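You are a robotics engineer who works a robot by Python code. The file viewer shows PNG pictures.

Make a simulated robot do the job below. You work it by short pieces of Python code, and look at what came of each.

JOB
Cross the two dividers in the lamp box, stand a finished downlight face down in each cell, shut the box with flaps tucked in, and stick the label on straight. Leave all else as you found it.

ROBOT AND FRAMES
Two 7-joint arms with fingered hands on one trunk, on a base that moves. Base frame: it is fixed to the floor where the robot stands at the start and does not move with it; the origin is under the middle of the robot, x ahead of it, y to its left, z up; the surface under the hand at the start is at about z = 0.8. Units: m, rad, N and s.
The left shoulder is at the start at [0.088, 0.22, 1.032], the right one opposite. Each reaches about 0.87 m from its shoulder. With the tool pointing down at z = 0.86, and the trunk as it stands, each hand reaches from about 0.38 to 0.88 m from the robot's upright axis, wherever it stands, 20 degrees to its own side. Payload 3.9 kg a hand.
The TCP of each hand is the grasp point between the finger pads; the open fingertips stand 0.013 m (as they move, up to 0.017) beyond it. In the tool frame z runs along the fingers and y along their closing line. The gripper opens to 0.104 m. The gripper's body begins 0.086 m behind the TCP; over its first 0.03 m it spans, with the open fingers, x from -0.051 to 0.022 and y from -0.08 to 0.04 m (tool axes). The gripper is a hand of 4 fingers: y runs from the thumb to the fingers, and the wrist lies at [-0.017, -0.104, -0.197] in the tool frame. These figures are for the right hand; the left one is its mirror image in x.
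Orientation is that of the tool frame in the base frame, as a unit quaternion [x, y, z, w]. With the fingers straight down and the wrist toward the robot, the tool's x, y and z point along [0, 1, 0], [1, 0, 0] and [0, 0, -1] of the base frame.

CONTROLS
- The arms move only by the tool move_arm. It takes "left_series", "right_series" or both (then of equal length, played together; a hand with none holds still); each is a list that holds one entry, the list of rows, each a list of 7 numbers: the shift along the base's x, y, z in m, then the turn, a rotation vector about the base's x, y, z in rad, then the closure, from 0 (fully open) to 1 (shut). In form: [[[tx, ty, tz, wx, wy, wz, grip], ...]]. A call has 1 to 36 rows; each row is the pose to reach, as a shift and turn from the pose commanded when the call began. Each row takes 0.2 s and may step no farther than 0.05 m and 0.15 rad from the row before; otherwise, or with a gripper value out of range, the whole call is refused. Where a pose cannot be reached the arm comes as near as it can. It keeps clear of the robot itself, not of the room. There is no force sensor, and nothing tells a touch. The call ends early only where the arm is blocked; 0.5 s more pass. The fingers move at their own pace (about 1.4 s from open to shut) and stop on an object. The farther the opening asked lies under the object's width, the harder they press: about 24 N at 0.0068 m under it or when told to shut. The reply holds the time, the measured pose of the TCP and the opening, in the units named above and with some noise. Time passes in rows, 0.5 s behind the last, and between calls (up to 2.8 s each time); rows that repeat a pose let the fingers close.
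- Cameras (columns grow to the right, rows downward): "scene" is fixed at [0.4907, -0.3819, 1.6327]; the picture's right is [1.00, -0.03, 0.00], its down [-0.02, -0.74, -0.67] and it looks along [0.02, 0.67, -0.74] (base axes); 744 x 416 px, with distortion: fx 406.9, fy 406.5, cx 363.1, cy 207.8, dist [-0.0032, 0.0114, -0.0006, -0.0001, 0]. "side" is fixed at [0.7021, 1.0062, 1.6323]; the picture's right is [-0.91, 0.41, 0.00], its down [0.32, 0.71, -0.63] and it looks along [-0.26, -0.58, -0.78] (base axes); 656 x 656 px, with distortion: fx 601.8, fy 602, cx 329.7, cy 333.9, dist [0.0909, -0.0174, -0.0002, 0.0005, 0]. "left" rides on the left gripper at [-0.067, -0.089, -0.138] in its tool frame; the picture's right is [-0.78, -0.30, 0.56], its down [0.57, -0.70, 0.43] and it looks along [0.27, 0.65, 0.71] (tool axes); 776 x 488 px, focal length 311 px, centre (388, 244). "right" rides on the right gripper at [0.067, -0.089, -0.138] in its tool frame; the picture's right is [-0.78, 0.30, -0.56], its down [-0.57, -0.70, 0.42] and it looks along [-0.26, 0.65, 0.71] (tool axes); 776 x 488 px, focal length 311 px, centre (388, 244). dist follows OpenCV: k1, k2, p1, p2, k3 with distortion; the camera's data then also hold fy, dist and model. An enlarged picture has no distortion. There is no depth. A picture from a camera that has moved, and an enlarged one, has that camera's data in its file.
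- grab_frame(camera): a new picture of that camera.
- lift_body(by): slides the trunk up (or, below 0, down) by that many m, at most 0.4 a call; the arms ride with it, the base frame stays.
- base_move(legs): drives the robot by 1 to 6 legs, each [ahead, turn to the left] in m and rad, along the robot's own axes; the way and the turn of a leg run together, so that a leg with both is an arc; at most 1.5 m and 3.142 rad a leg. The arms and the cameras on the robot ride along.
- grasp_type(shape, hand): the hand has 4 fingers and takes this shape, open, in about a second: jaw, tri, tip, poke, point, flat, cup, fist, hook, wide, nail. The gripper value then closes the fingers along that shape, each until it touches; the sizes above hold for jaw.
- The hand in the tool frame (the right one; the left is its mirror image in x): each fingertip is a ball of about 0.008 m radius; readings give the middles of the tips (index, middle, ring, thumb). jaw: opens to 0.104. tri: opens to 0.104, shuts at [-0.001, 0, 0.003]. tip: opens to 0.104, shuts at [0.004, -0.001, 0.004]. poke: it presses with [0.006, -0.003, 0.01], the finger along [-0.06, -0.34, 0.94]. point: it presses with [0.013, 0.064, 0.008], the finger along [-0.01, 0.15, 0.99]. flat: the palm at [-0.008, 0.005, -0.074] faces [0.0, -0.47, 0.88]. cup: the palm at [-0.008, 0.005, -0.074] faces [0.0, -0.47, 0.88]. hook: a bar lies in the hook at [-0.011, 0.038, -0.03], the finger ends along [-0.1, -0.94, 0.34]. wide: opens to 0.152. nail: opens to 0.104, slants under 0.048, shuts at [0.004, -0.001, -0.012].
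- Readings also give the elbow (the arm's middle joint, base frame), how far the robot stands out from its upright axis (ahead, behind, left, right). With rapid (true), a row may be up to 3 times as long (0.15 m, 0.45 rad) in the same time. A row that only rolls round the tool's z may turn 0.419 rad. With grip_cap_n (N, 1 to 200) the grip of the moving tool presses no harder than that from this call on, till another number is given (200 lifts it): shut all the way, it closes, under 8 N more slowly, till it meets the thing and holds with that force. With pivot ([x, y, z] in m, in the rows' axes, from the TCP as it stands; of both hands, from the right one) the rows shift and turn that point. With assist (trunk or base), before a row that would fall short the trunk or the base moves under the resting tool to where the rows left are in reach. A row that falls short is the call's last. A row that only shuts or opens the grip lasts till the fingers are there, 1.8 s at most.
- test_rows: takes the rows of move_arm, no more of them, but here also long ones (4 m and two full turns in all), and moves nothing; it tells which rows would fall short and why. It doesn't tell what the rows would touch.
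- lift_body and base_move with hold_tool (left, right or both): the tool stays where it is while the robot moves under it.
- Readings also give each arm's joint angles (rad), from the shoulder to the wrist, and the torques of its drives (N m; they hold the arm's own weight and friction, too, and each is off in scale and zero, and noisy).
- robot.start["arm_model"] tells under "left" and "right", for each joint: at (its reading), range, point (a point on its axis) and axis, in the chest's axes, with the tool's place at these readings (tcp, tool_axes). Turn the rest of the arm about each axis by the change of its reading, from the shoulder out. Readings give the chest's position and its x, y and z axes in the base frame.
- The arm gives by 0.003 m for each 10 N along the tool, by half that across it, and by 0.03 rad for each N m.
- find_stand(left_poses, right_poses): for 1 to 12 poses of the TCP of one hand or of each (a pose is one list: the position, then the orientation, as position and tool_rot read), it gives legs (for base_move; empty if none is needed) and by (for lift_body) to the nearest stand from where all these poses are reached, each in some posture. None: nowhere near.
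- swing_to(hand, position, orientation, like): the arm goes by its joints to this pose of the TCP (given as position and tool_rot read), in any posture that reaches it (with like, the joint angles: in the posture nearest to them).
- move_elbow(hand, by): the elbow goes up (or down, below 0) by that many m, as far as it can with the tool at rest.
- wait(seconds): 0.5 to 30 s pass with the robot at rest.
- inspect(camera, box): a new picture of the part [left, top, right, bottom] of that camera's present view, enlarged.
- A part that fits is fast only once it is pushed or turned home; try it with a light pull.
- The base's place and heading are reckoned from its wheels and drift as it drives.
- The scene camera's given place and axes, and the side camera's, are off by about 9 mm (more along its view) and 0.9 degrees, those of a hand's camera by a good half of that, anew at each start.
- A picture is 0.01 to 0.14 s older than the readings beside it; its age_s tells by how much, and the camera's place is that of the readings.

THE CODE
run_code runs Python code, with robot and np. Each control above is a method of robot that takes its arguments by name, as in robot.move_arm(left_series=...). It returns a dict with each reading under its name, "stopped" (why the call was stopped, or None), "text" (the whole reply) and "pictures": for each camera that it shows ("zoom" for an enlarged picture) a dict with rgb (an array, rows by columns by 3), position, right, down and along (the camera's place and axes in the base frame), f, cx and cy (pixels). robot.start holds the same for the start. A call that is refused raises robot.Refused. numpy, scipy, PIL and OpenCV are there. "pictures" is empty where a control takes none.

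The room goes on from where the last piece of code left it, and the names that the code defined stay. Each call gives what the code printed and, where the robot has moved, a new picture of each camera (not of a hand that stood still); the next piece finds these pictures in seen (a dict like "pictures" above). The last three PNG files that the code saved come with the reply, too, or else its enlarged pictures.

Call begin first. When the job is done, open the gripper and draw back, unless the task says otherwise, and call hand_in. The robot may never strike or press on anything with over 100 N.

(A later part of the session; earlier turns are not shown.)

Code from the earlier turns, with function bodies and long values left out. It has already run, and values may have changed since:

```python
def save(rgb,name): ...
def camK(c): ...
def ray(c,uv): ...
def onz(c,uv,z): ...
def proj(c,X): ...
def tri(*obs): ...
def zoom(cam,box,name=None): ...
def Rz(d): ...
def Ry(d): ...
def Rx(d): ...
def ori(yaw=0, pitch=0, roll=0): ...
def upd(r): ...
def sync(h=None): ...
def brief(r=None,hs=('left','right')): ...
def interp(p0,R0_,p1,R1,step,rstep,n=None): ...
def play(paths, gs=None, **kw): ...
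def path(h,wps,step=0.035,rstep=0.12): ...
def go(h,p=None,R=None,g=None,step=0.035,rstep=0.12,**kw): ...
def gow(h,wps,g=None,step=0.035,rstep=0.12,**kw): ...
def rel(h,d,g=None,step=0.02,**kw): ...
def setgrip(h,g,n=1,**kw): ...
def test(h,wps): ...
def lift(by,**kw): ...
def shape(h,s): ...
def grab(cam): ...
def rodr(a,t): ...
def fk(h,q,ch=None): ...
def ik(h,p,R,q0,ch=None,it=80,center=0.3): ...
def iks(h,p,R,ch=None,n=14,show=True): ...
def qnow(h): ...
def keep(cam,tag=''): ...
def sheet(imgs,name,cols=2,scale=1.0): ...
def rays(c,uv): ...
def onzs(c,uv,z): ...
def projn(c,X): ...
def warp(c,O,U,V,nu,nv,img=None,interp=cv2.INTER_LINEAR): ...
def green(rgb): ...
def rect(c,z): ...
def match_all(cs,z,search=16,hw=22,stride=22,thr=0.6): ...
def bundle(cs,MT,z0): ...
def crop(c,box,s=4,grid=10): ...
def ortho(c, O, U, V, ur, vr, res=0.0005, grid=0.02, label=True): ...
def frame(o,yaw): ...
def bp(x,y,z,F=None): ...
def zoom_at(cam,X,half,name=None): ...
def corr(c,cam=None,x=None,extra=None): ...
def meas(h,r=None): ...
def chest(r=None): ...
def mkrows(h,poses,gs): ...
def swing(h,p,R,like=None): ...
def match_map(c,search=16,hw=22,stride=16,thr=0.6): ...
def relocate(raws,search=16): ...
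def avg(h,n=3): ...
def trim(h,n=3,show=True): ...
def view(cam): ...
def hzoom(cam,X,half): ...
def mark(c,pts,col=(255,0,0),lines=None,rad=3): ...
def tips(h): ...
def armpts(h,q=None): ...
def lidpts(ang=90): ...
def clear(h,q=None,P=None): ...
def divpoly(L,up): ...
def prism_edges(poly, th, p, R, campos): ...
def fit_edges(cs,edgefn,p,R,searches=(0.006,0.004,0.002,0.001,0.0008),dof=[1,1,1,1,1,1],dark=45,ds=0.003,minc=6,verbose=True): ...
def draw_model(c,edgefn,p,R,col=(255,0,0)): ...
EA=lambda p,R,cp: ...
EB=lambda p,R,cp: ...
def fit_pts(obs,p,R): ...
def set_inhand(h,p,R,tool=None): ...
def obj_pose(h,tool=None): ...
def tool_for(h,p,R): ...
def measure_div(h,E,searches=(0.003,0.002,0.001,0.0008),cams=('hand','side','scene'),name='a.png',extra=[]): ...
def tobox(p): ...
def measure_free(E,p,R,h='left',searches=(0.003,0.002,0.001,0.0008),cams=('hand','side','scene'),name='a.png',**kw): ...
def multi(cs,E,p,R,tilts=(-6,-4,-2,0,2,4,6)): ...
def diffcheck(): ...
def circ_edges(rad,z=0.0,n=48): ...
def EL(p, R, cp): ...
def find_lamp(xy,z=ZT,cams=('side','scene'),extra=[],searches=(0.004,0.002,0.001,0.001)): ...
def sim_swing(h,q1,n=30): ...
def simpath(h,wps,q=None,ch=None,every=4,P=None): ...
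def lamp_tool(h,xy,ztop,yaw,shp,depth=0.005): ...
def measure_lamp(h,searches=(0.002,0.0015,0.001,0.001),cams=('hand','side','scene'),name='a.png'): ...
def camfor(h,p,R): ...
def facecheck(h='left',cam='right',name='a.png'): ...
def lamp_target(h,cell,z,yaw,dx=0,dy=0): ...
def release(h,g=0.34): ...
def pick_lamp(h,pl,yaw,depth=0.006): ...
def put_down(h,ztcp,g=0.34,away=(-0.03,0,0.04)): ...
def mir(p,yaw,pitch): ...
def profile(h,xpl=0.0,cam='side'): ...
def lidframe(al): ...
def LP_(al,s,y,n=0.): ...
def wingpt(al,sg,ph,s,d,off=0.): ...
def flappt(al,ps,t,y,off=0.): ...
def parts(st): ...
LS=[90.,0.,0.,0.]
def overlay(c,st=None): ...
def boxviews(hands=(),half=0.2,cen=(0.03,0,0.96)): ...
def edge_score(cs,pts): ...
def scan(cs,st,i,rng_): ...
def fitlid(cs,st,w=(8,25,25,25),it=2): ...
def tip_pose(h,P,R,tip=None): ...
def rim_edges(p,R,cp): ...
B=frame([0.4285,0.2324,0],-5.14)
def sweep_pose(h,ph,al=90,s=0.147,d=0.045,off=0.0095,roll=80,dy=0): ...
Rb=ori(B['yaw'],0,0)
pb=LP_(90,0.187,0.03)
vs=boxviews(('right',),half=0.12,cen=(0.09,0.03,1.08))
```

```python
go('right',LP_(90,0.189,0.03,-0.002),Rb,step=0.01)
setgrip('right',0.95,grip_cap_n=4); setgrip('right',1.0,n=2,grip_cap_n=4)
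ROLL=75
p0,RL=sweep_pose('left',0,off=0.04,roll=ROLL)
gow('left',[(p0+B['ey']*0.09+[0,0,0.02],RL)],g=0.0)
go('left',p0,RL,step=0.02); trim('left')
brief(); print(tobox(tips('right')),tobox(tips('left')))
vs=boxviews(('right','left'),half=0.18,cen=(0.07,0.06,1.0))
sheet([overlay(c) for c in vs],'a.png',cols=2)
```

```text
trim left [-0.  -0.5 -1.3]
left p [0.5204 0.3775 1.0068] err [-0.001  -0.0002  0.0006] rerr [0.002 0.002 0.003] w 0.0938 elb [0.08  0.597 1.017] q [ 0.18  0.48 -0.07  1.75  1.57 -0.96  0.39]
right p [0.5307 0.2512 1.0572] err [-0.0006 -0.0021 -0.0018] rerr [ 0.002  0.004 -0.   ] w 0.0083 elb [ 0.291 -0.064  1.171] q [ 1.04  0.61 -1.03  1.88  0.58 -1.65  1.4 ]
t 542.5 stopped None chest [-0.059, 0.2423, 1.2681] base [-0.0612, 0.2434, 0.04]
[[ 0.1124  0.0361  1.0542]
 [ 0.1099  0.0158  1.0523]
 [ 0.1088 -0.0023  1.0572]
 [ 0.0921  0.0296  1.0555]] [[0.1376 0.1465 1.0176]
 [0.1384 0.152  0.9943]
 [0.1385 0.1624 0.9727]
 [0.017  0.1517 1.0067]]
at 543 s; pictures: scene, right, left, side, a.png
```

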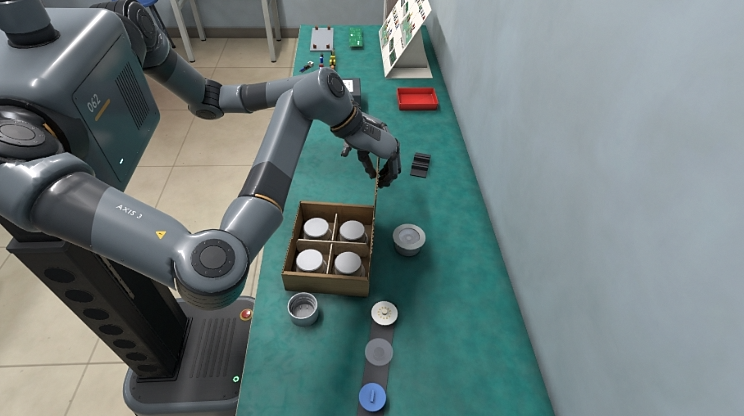

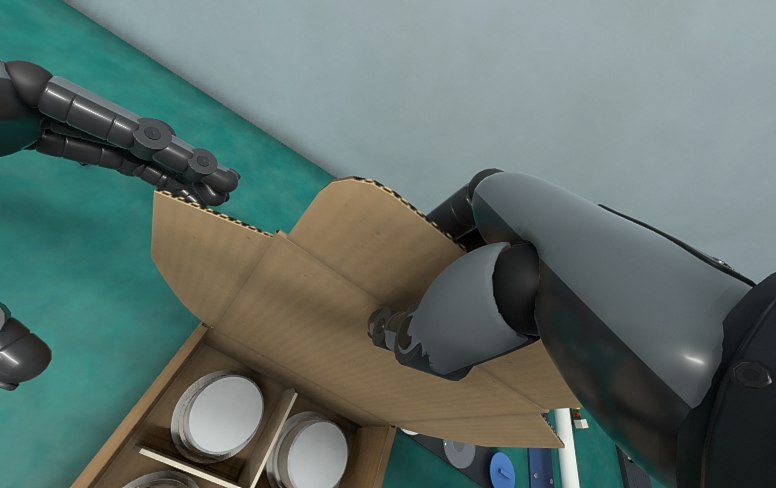

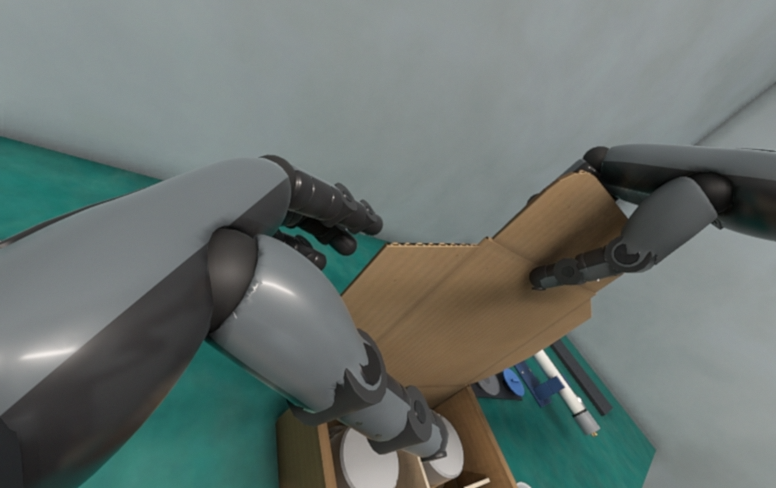

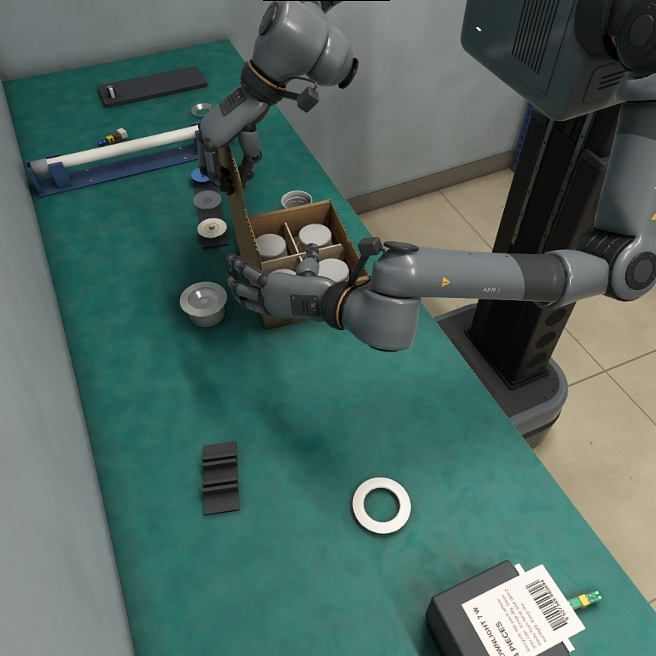

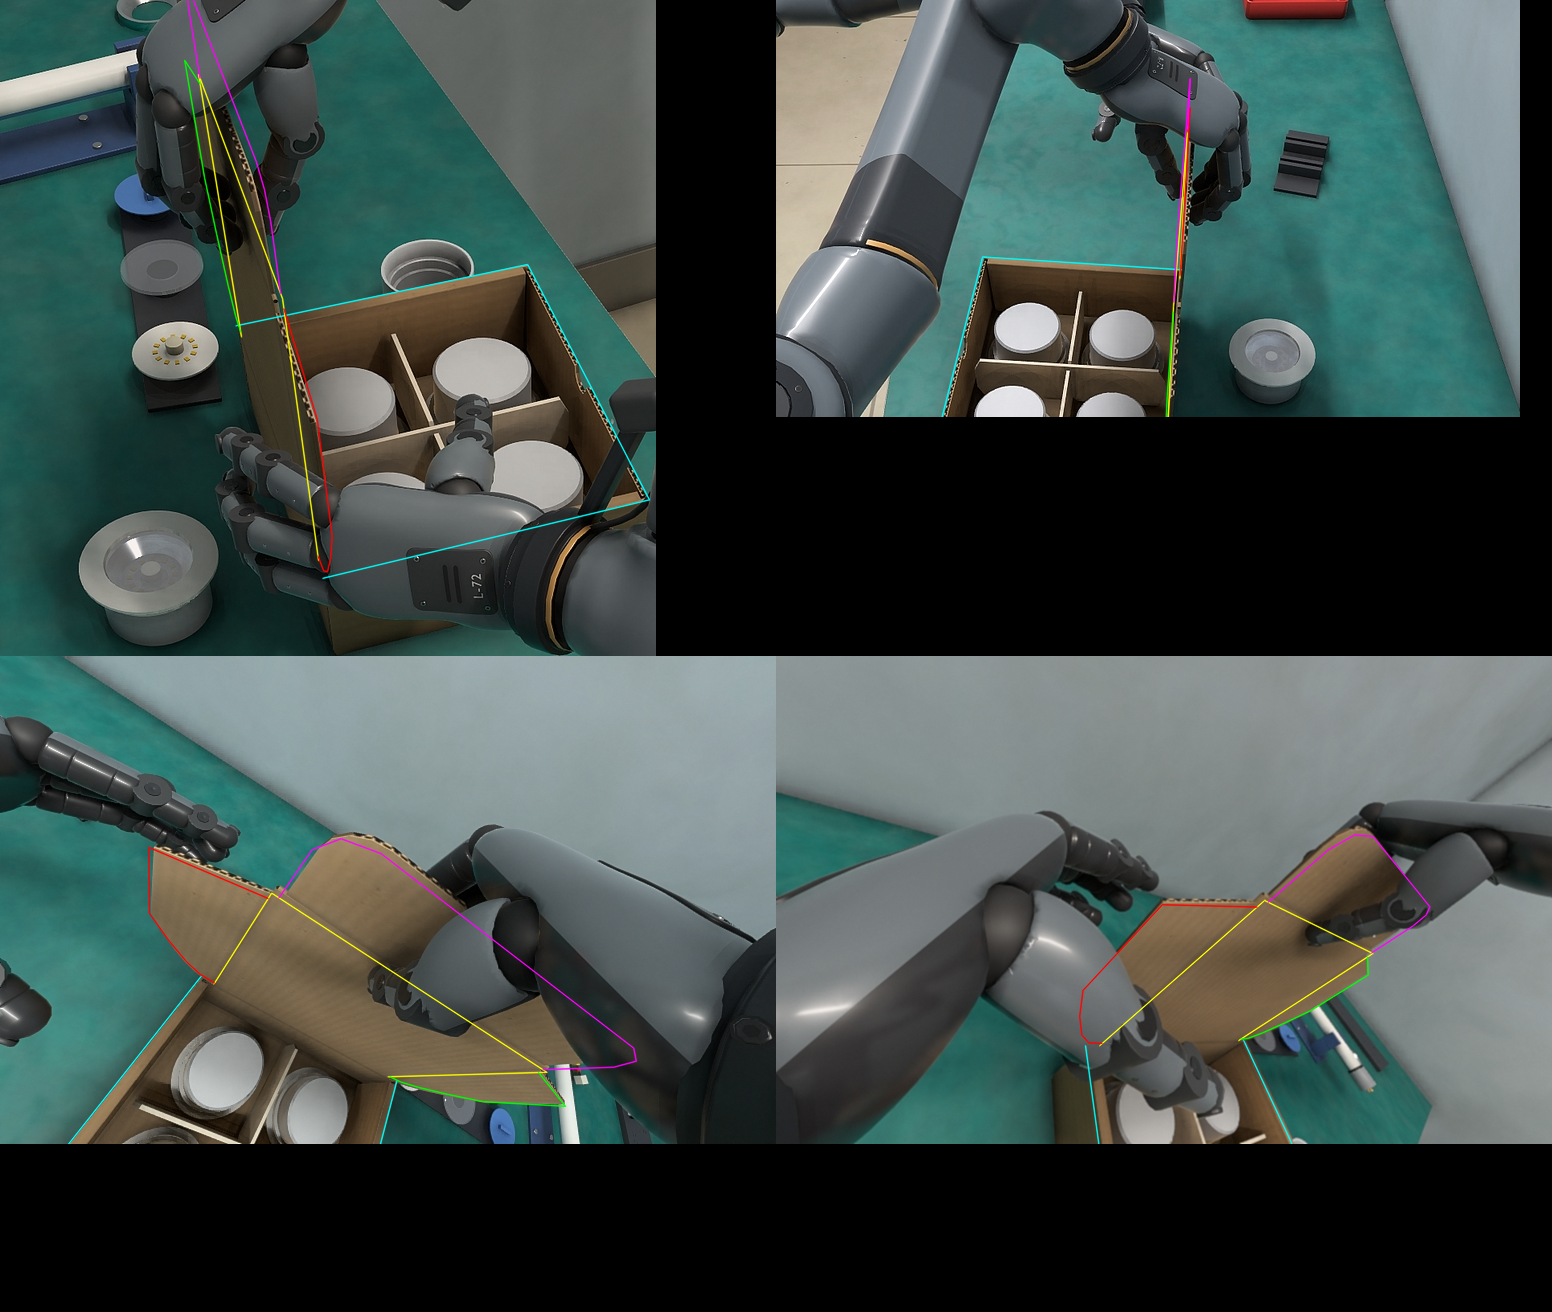

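```python
AL=90.8
def sweep(h,phs,**kw):
    pa=[sweep_pose(h,ph,al=AL,roll=ROLL,**kw) for ph in phs]
    return play({h:pa})
go('left',*sweep_pose('left',0,al=AL,off=0.012,roll=ROLL),step=0.008)
sweep('left',np.arange(0,36,5))
brief()
def boxfit(cs=None,apply=False):
    global B
    cs=cs or [zoom_at('side',bp(0,0,0.869),0.17),zoom_at('scene',bp(0,0,0.869),0.17)]
    p,R=fit_edges(cs,rim_edges,bp(0,0,0.869),Rz(B['yaw']),searches=(0.003,0.002,0.001),dof=[1,1,0,0,0,1])
    if apply: B=frame([p[0],p[1],0],R.as_euler('xyz',degrees=True)[2])
    return p,R
boxfit()
vs=boxviews(('right','left'),half=0.18,cen=(0.07,0.06,1.0))
sheet([overlay(c,[AL,35,0,0]) for c in vs],'a.png',cols=2)
```

```text
left p [0.466  0.3803 1.0074] err [0.0006 0.0003 0.001 ] rerr [0.002 0.005 0.007] w 0.0933 elb [0.027 0.607 1.012] q [-0.    0.5  -0.04  1.96  1.57 -0.95  0.42]
right p [0.5313 0.2513 1.0573] err [-0.     -0.002  -0.0017] rerr [ 0.002  0.004 -0.003] w 0.0085 elb [ 0.291 -0.064  1.171] q [ 1.04  0.61 -1.03  1.89  0.58 -1.66  1.4 ]
t 548.0 stopped None chest [-0.059, 0.2423, 1.2682] base [-0.0611, 0.2434, 0.04]
fit n [138, 277] res mm 0.21 p [0.4284 0.2324 0.869 ] rpy [ 0.    0.   -5.14]
at 549 s; pictures: scene, left, side, a.png
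```

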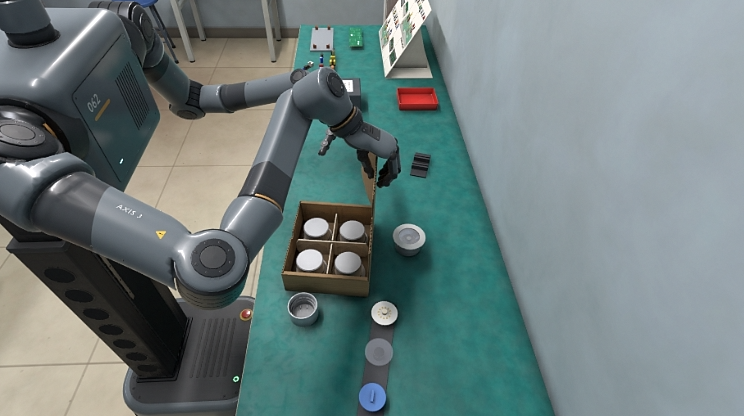

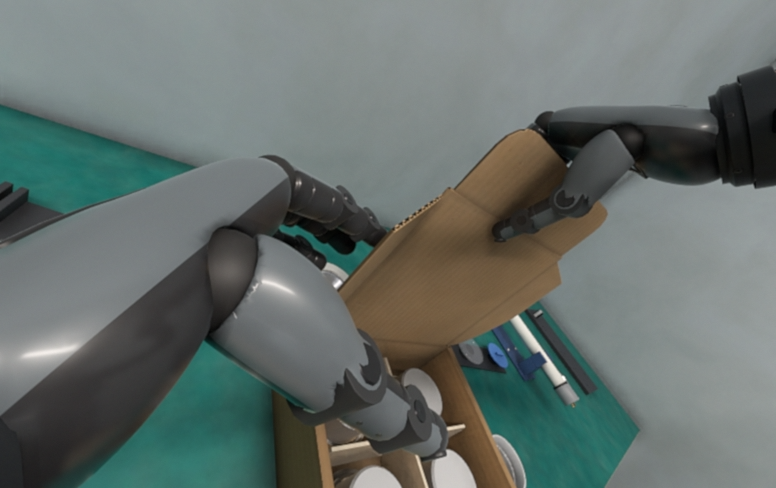

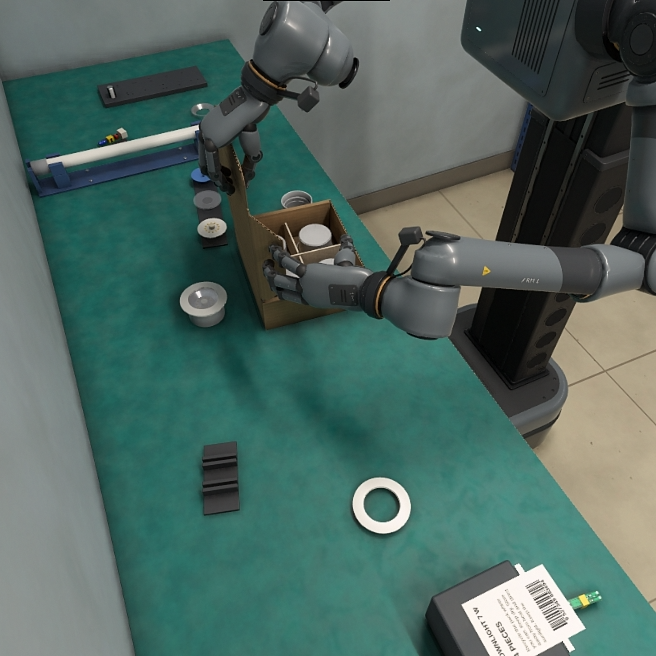

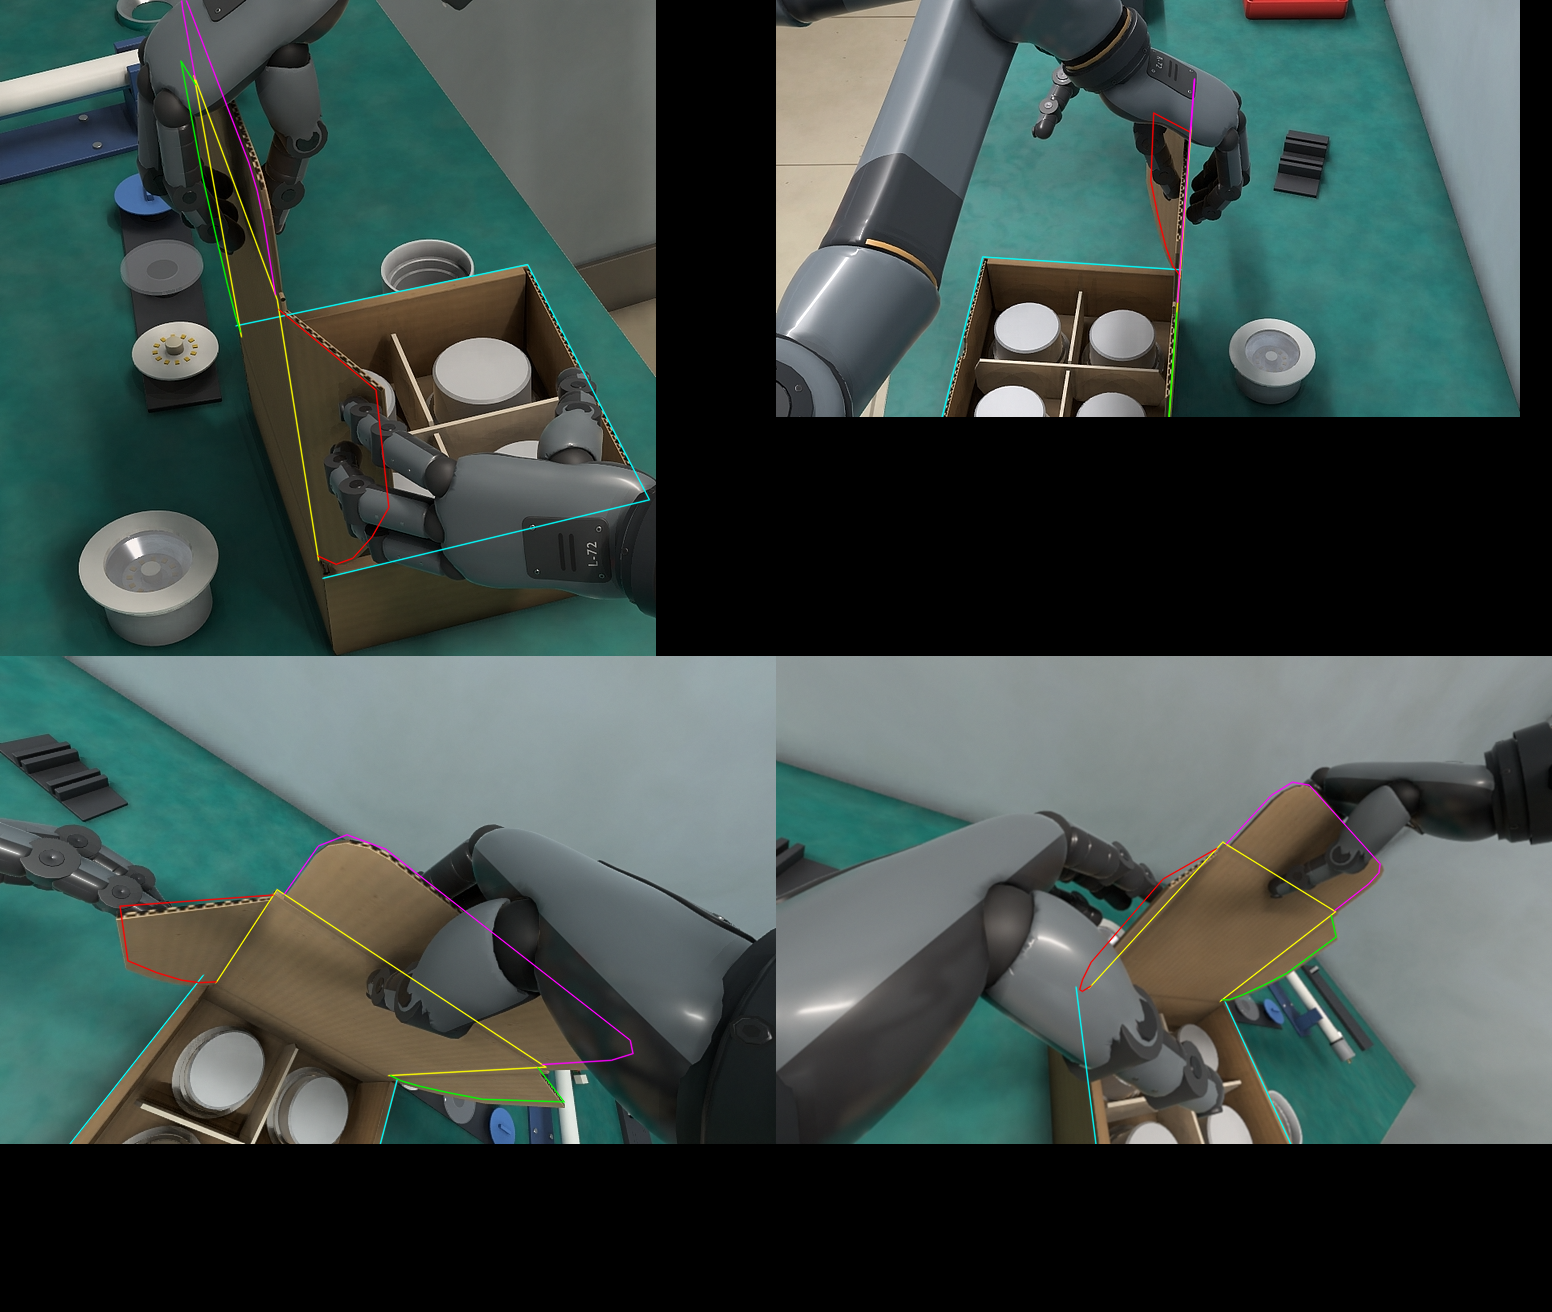

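```python
AL=90.3
sweep('left',np.arange(40,116,5))
brief(); boxfit()
vs=boxviews(('right','left'),half=0.18,cen=(0.07,0.06,1.0))
sheet([overlay(c,[AL,115,0,0]) for c in vs],'a.png',cols=2)
```

```text
left p [0.433  0.3302 1.0063] err [ 0.0003  0.0002 -0.0001] rerr [0.    0.003 0.007] w 0.0938 elb [-0.004  0.592  1.002] q [-0.1   0.46 -0.15  2.11  1.42 -0.86  0.5 ]
right p [0.5304 0.2529 1.058 ] err [-0.0009 -0.0004 -0.001 ] rerr [ 0.     0.006 -0.   ] w 0.0079 elb [ 0.292 -0.066  1.166] q [ 1.04  0.61 -1.03  1.88  0.58 -1.65  1.4 ]
t 554.3 stopped None chest [-0.0591, 0.2427, 1.2681] base [-0.0612, 0.2434, 0.04]
fit n [179, 258] res mm 0.2 p [0.4284 0.2324 0.869 ] rpy [ 0.    0.   -5.09]
at 555 s; pictures: scene, left, side, a.png
```

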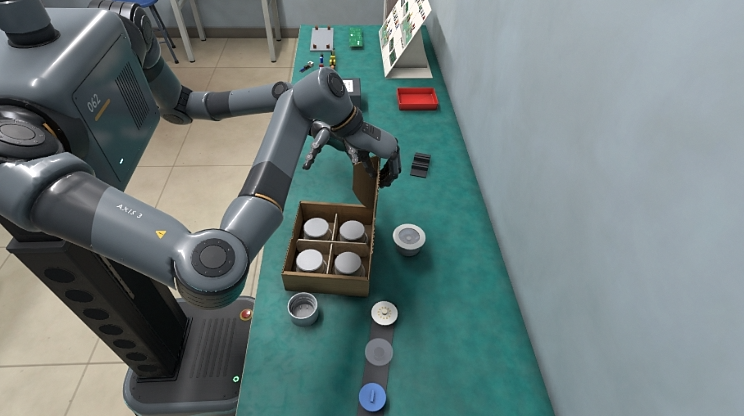

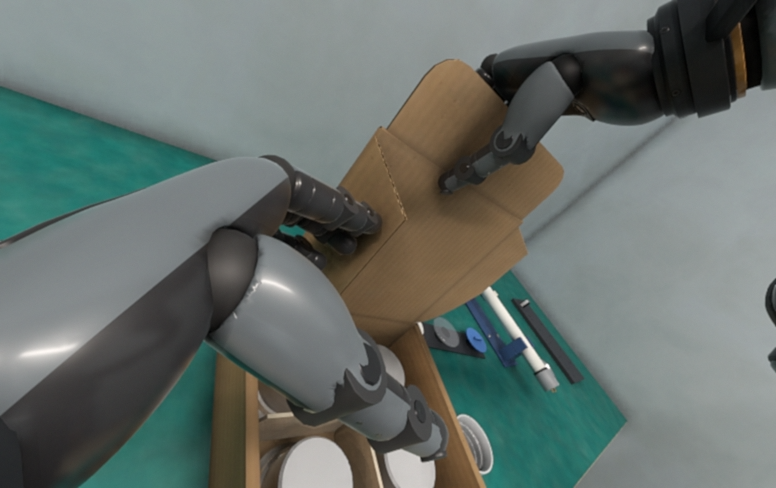

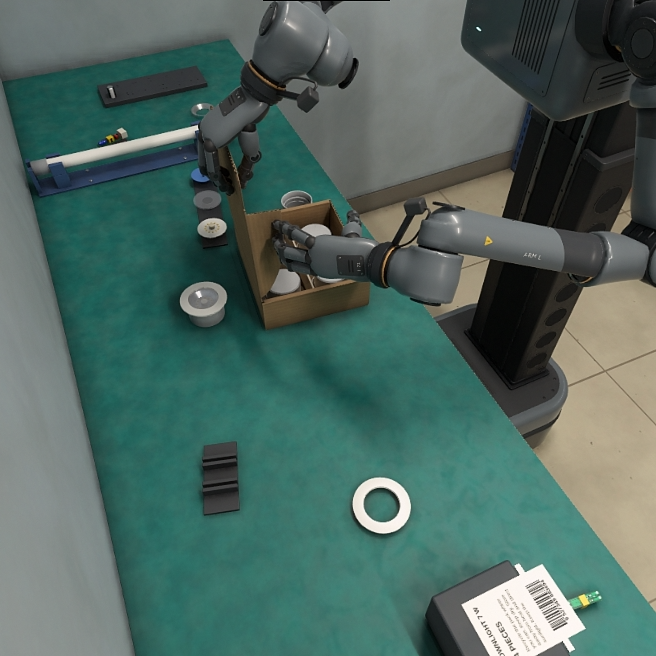

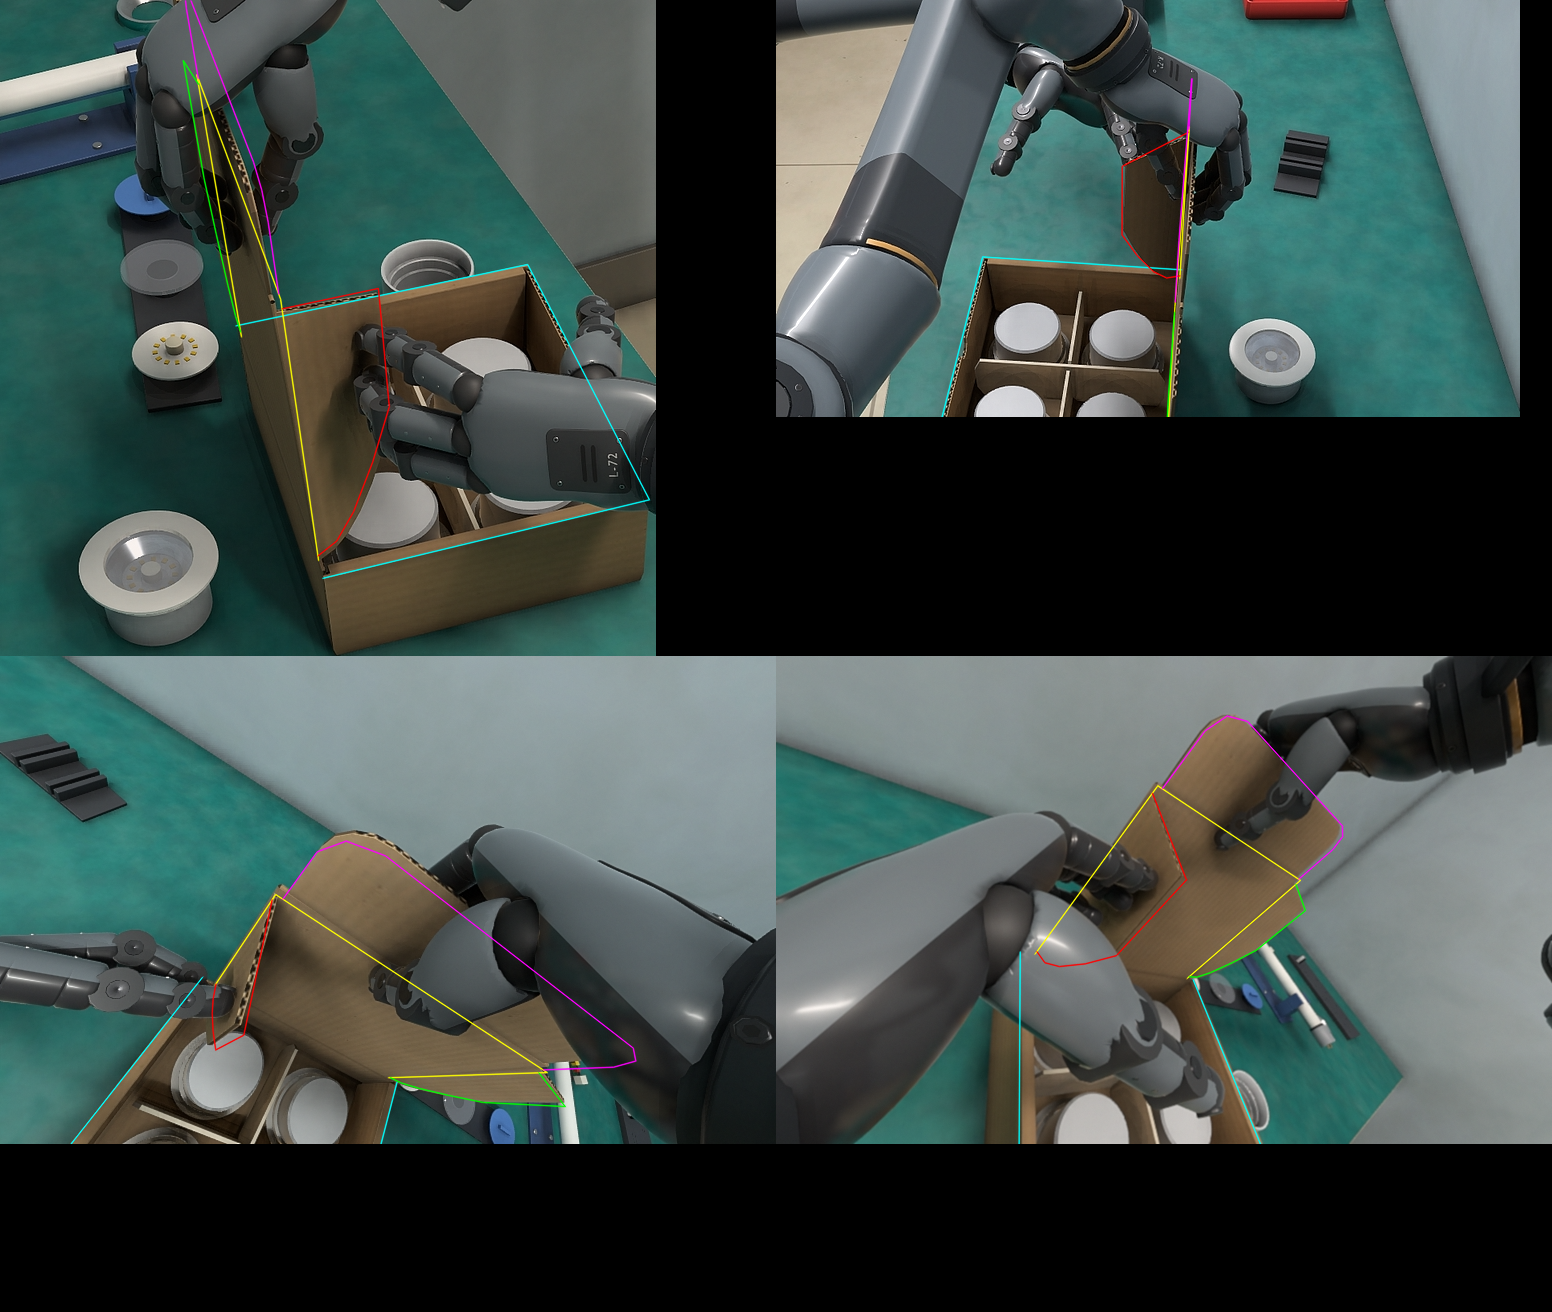

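```python
sweep('left',np.arange(110,49,-6))
go('left',*sweep_pose('left',50,al=AL,off=0.025,roll=ROLL),step=0.008)
brief()
vs=boxviews(('right','left'),half=0.18,cen=(0.07,0.06,1.0))
try:
    st=fitlid(vs,[90.5,70,0,0],w=(2,45,0,0))
except Exception as e: print(e); st=[90.5,70,0,0]
sheet([overlay(c,st) for c in vs],'a.png',cols=2)
```

```text
left p [0.4649 0.3867 1.0065] err [0.0007 0.0008 0.0002] rerr [0.001 0.003 0.002] w 0.0935 elb [0.024 0.607 1.013] q [-0.01  0.51 -0.03  1.95  1.58 -0.96  0.4 ]
right p [0.5303 0.2529 1.058 ] err [-0.001  -0.0004 -0.001 ] rerr [ 0.     0.006 -0.   ] w 0.0077 elb [ 0.292 -0.066  1.166] q [ 1.04  0.61 -1.03  1.88  0.58 -1.65  1.4 ]
t 560.3 stopped None chest [-0.0589, 0.2425, 1.2681] base [-0.0612, 0.2434, 0.04]
lid state [91.0, 80.0, 0, 0]
at 560 s; pictures: scene, left, side, a.png
```

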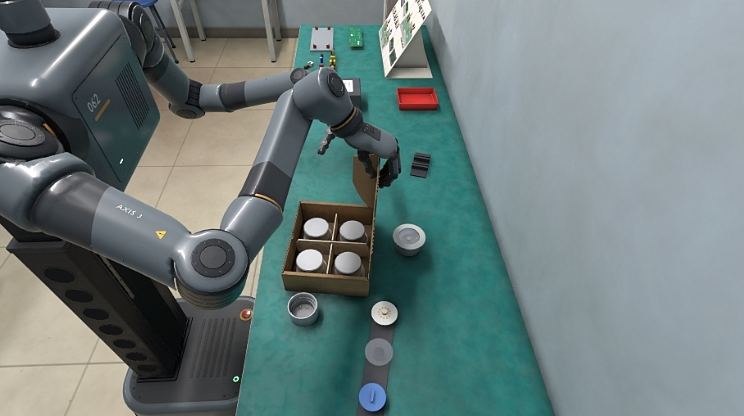

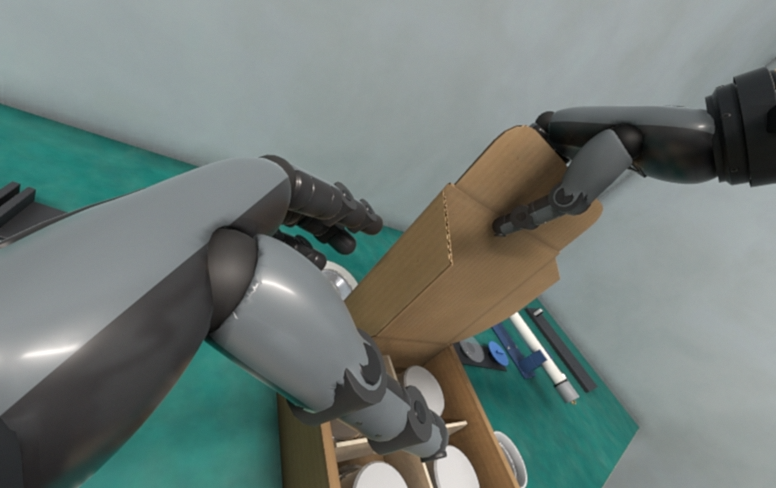

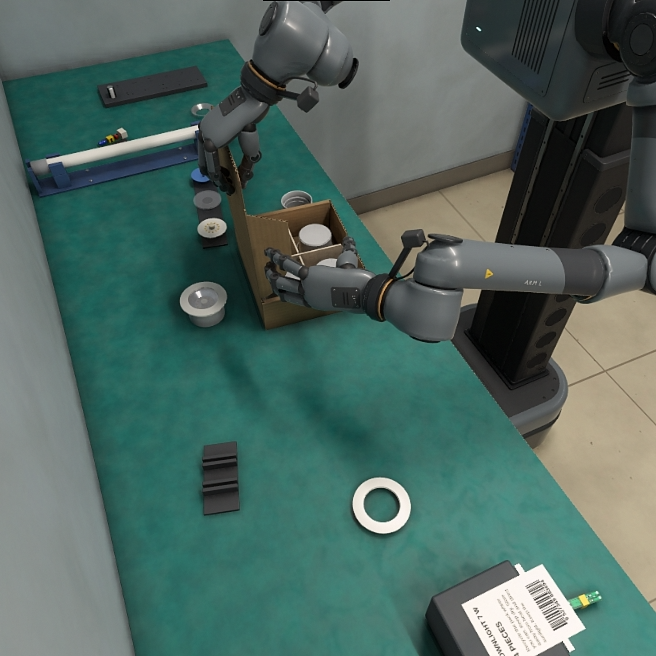

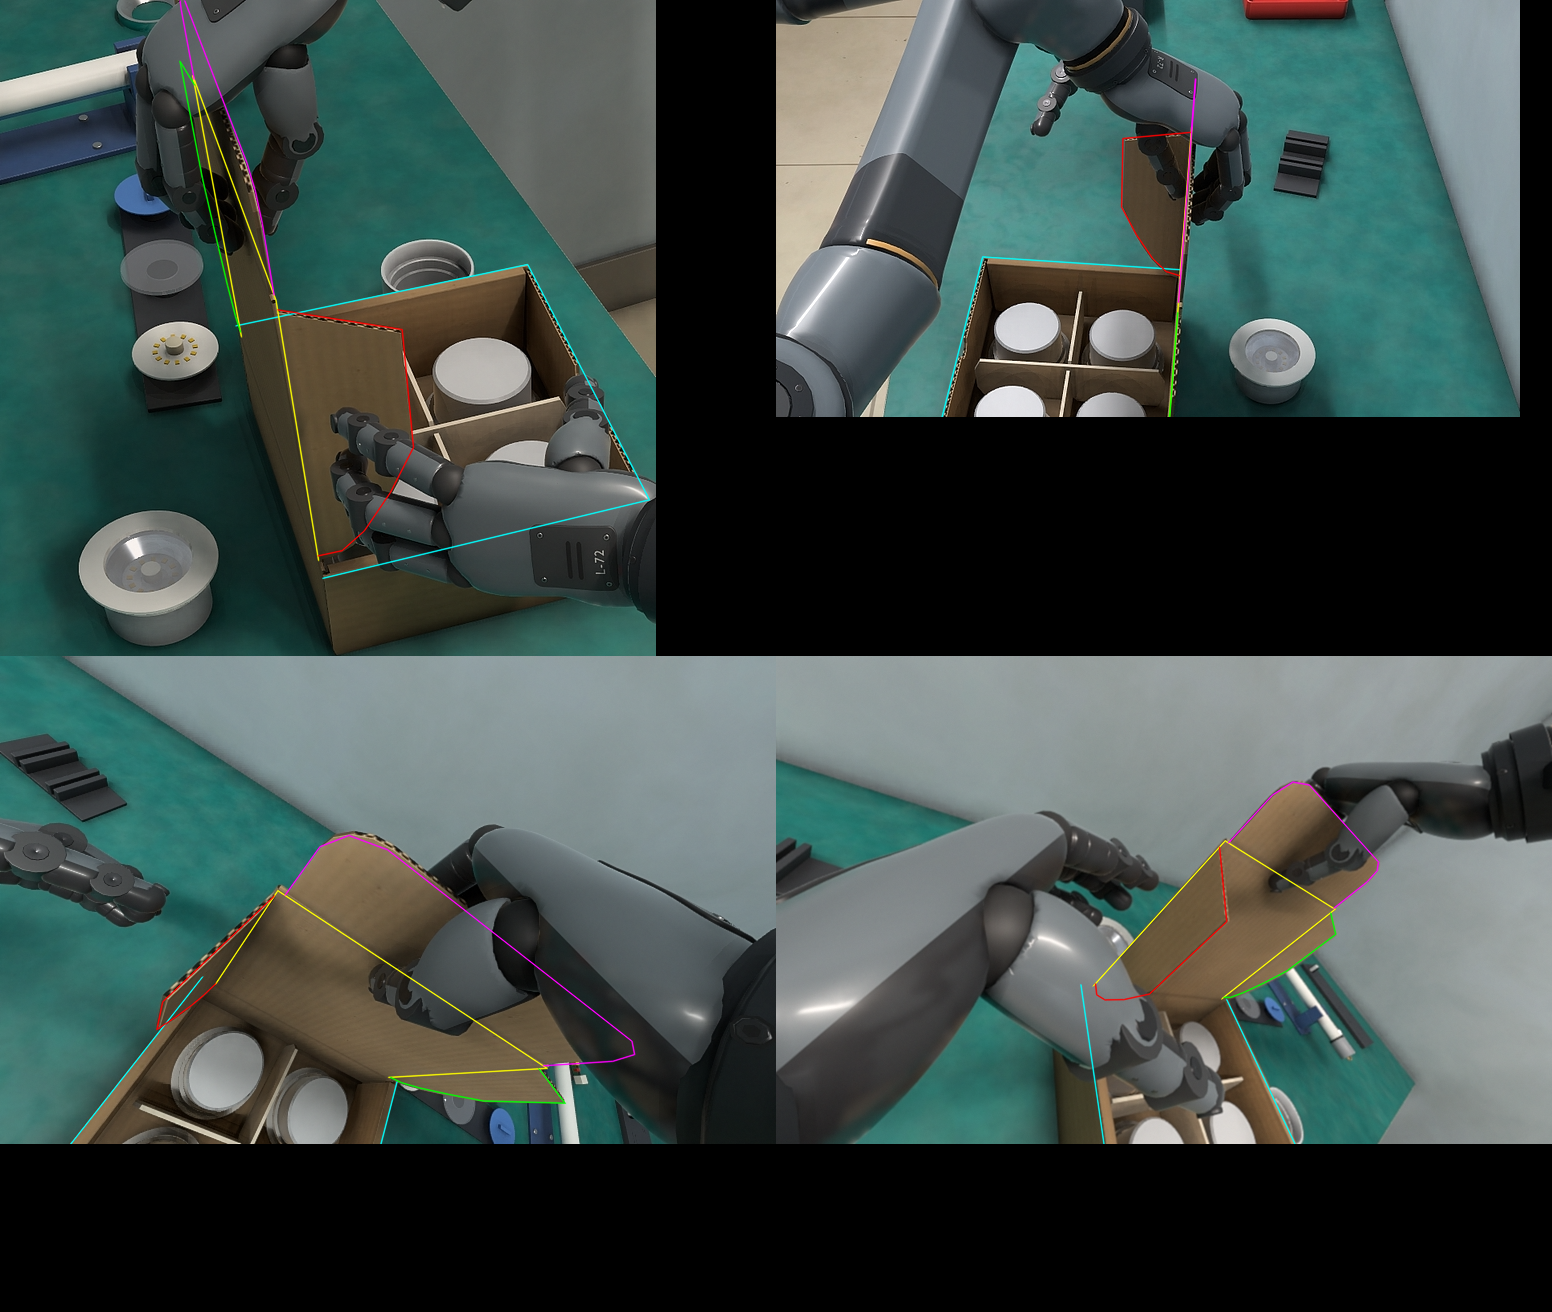

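```python
def foldto(h,top,start=70,back=66):
    sweep(h,list(np.arange(start,top,6))+[top,top])
    vs=boxviews(('right','left'),half=0.18,cen=(0.07,0.06 if h=='left' else -0.06,1.0))
    i=1 if h=='left' else 2
    s=list(LS); s[i]=top-2; w=[2,0,0,0]; w[i]=12
    fitlid(vs,s,w=w)
    sweep(h,np.arange(top-5,back,-6))
    go(h,*sweep_pose(h,back-6,al=AL,off=0.022,roll=ROLL),step=0.008)
    vs=boxviews(('right','left'),half=0.18,cen=(0.07,0.06 if h=='left' else -0.06,1.0))
    s[i]=top-35; w[i]=20
    return fitlid(vs,s,w=w),vs
LS=[91,80,0,0]
go('left',*sweep_pose('left',70,al=AL,roll=ROLL),step=0.008)
LS,vs=foldto('left',123)
boxfit()
sheet([overlay(c,LS) for c in vs],'a.png',cols=2)
```

```text
lid state [91.0, 117.0, 0, 0]
lid state [91.5, 85.0, 0, 0]
fit n [128, 270] res mm 0.18 p [0.4282 0.2323 0.869 ] rpy [ 0.    0.   -5.15]
at 571 s; pictures: scene, left, side, a.png
```

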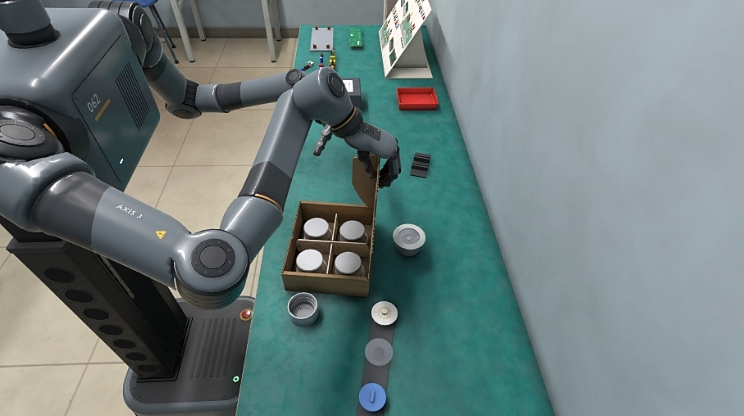

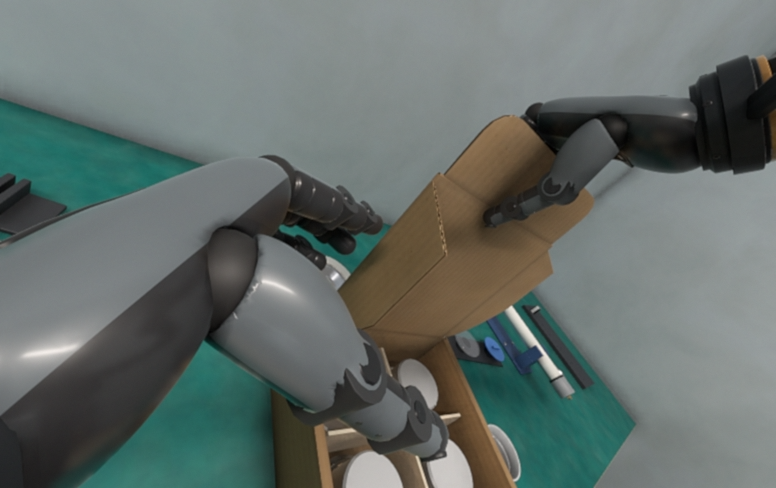

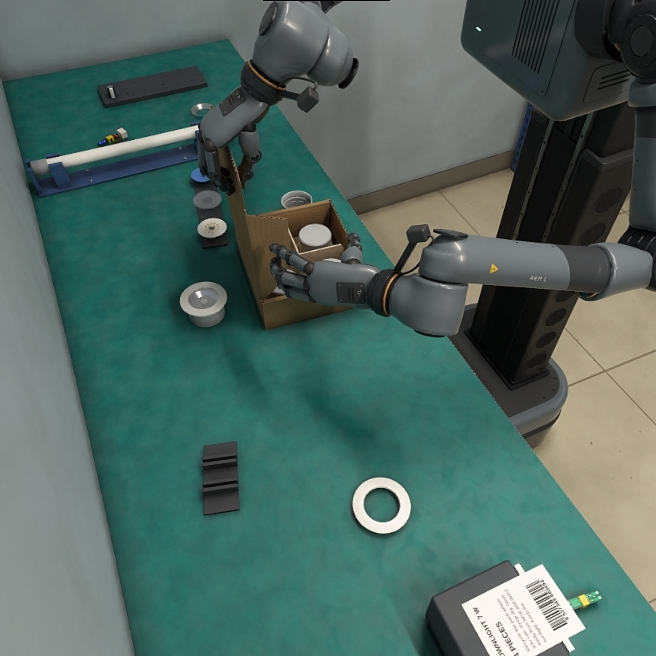

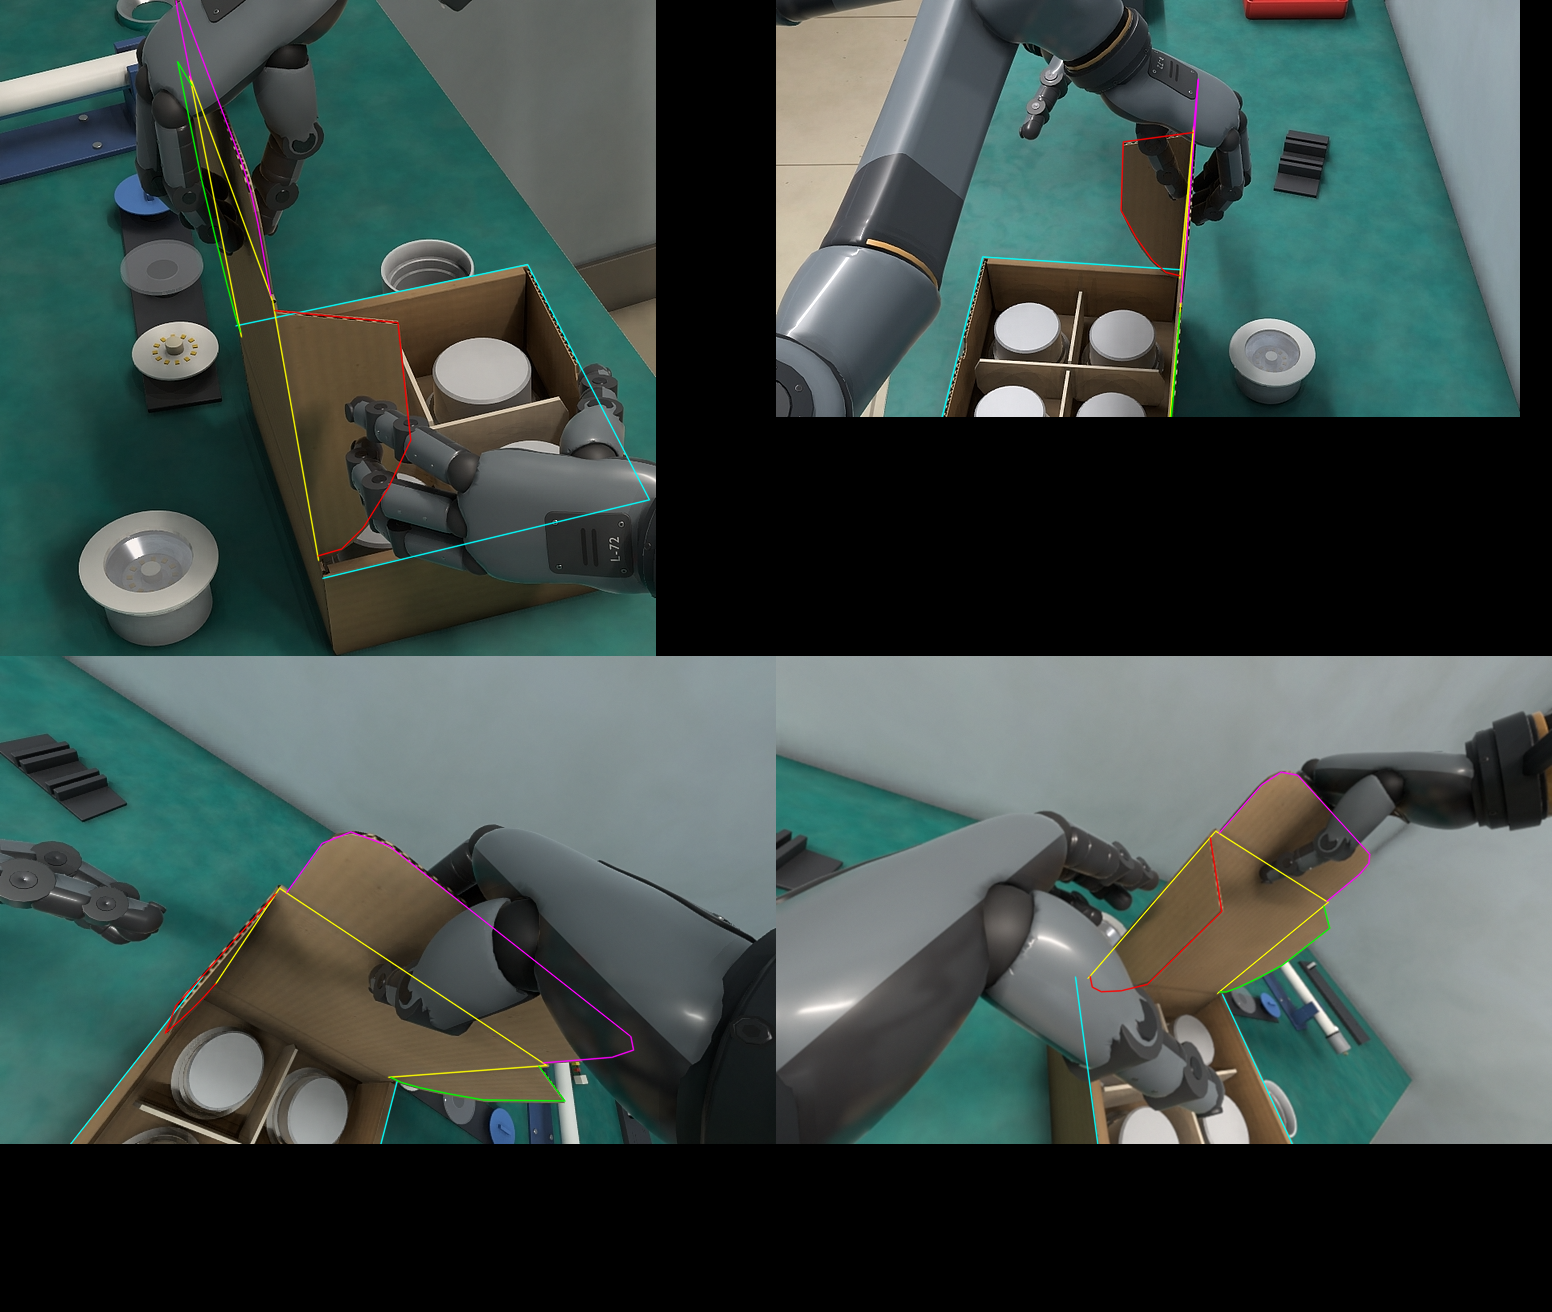

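```python
go('left',*sweep_pose('left',76,al=AL,roll=ROLL),step=0.008)
LS,vs=foldto('left',127.5,start=76,back=72)
rel('left',B['ey']*0.12+np.array([0,0,0.02]))
setgrip('right',0.6,grip_cap_n=12)
rel('right',[0,0,0.11],step=0.02)
vs=boxviews(('right','left'),half=0.2,cen=(0.07,0.0,1.0))
LS=fitlid(vs,LS,w=(3,8,4,4)); boxfit()
sheet([overlay(c,LS) for c in vs],'a.png',cols=2); brief()
```

```text
lid state [91.5, 122.5, 0, 0]
lid state [91.0, 89.5, 0, 0]
lid state [91.5, 88.5, 0.0, 0.0]
fit n [224, 271] res mm 0.15 p [0.43   0.2322 0.869 ] rpy [ 0.    0.   -5.21]
left p [0.4604 0.4962 1.0276] err [-0.     -0.0008  0.0012] rerr [0.002 0.002 0.003] w 0.0937 elb [0.024 0.638 1.036] q [-0.    0.61  0.2   1.81  1.82 -1.16  0.29]
right p [0.5311 0.2539 1.1694] err [-0.0002  0.0006  0.0004] rerr [ 0.     0.006 -0.003] w 0.0404 elb [ 0.312 -0.047  1.218] q [ 1.2   0.6  -0.87  1.88  0.74 -1.82  1.33]
t 585.1 stopped None chest [-0.0591, 0.2429, 1.2686] base [-0.0612, 0.2434, 0.04]
at 586 s; pictures: scene, right, left, side, a.png
```

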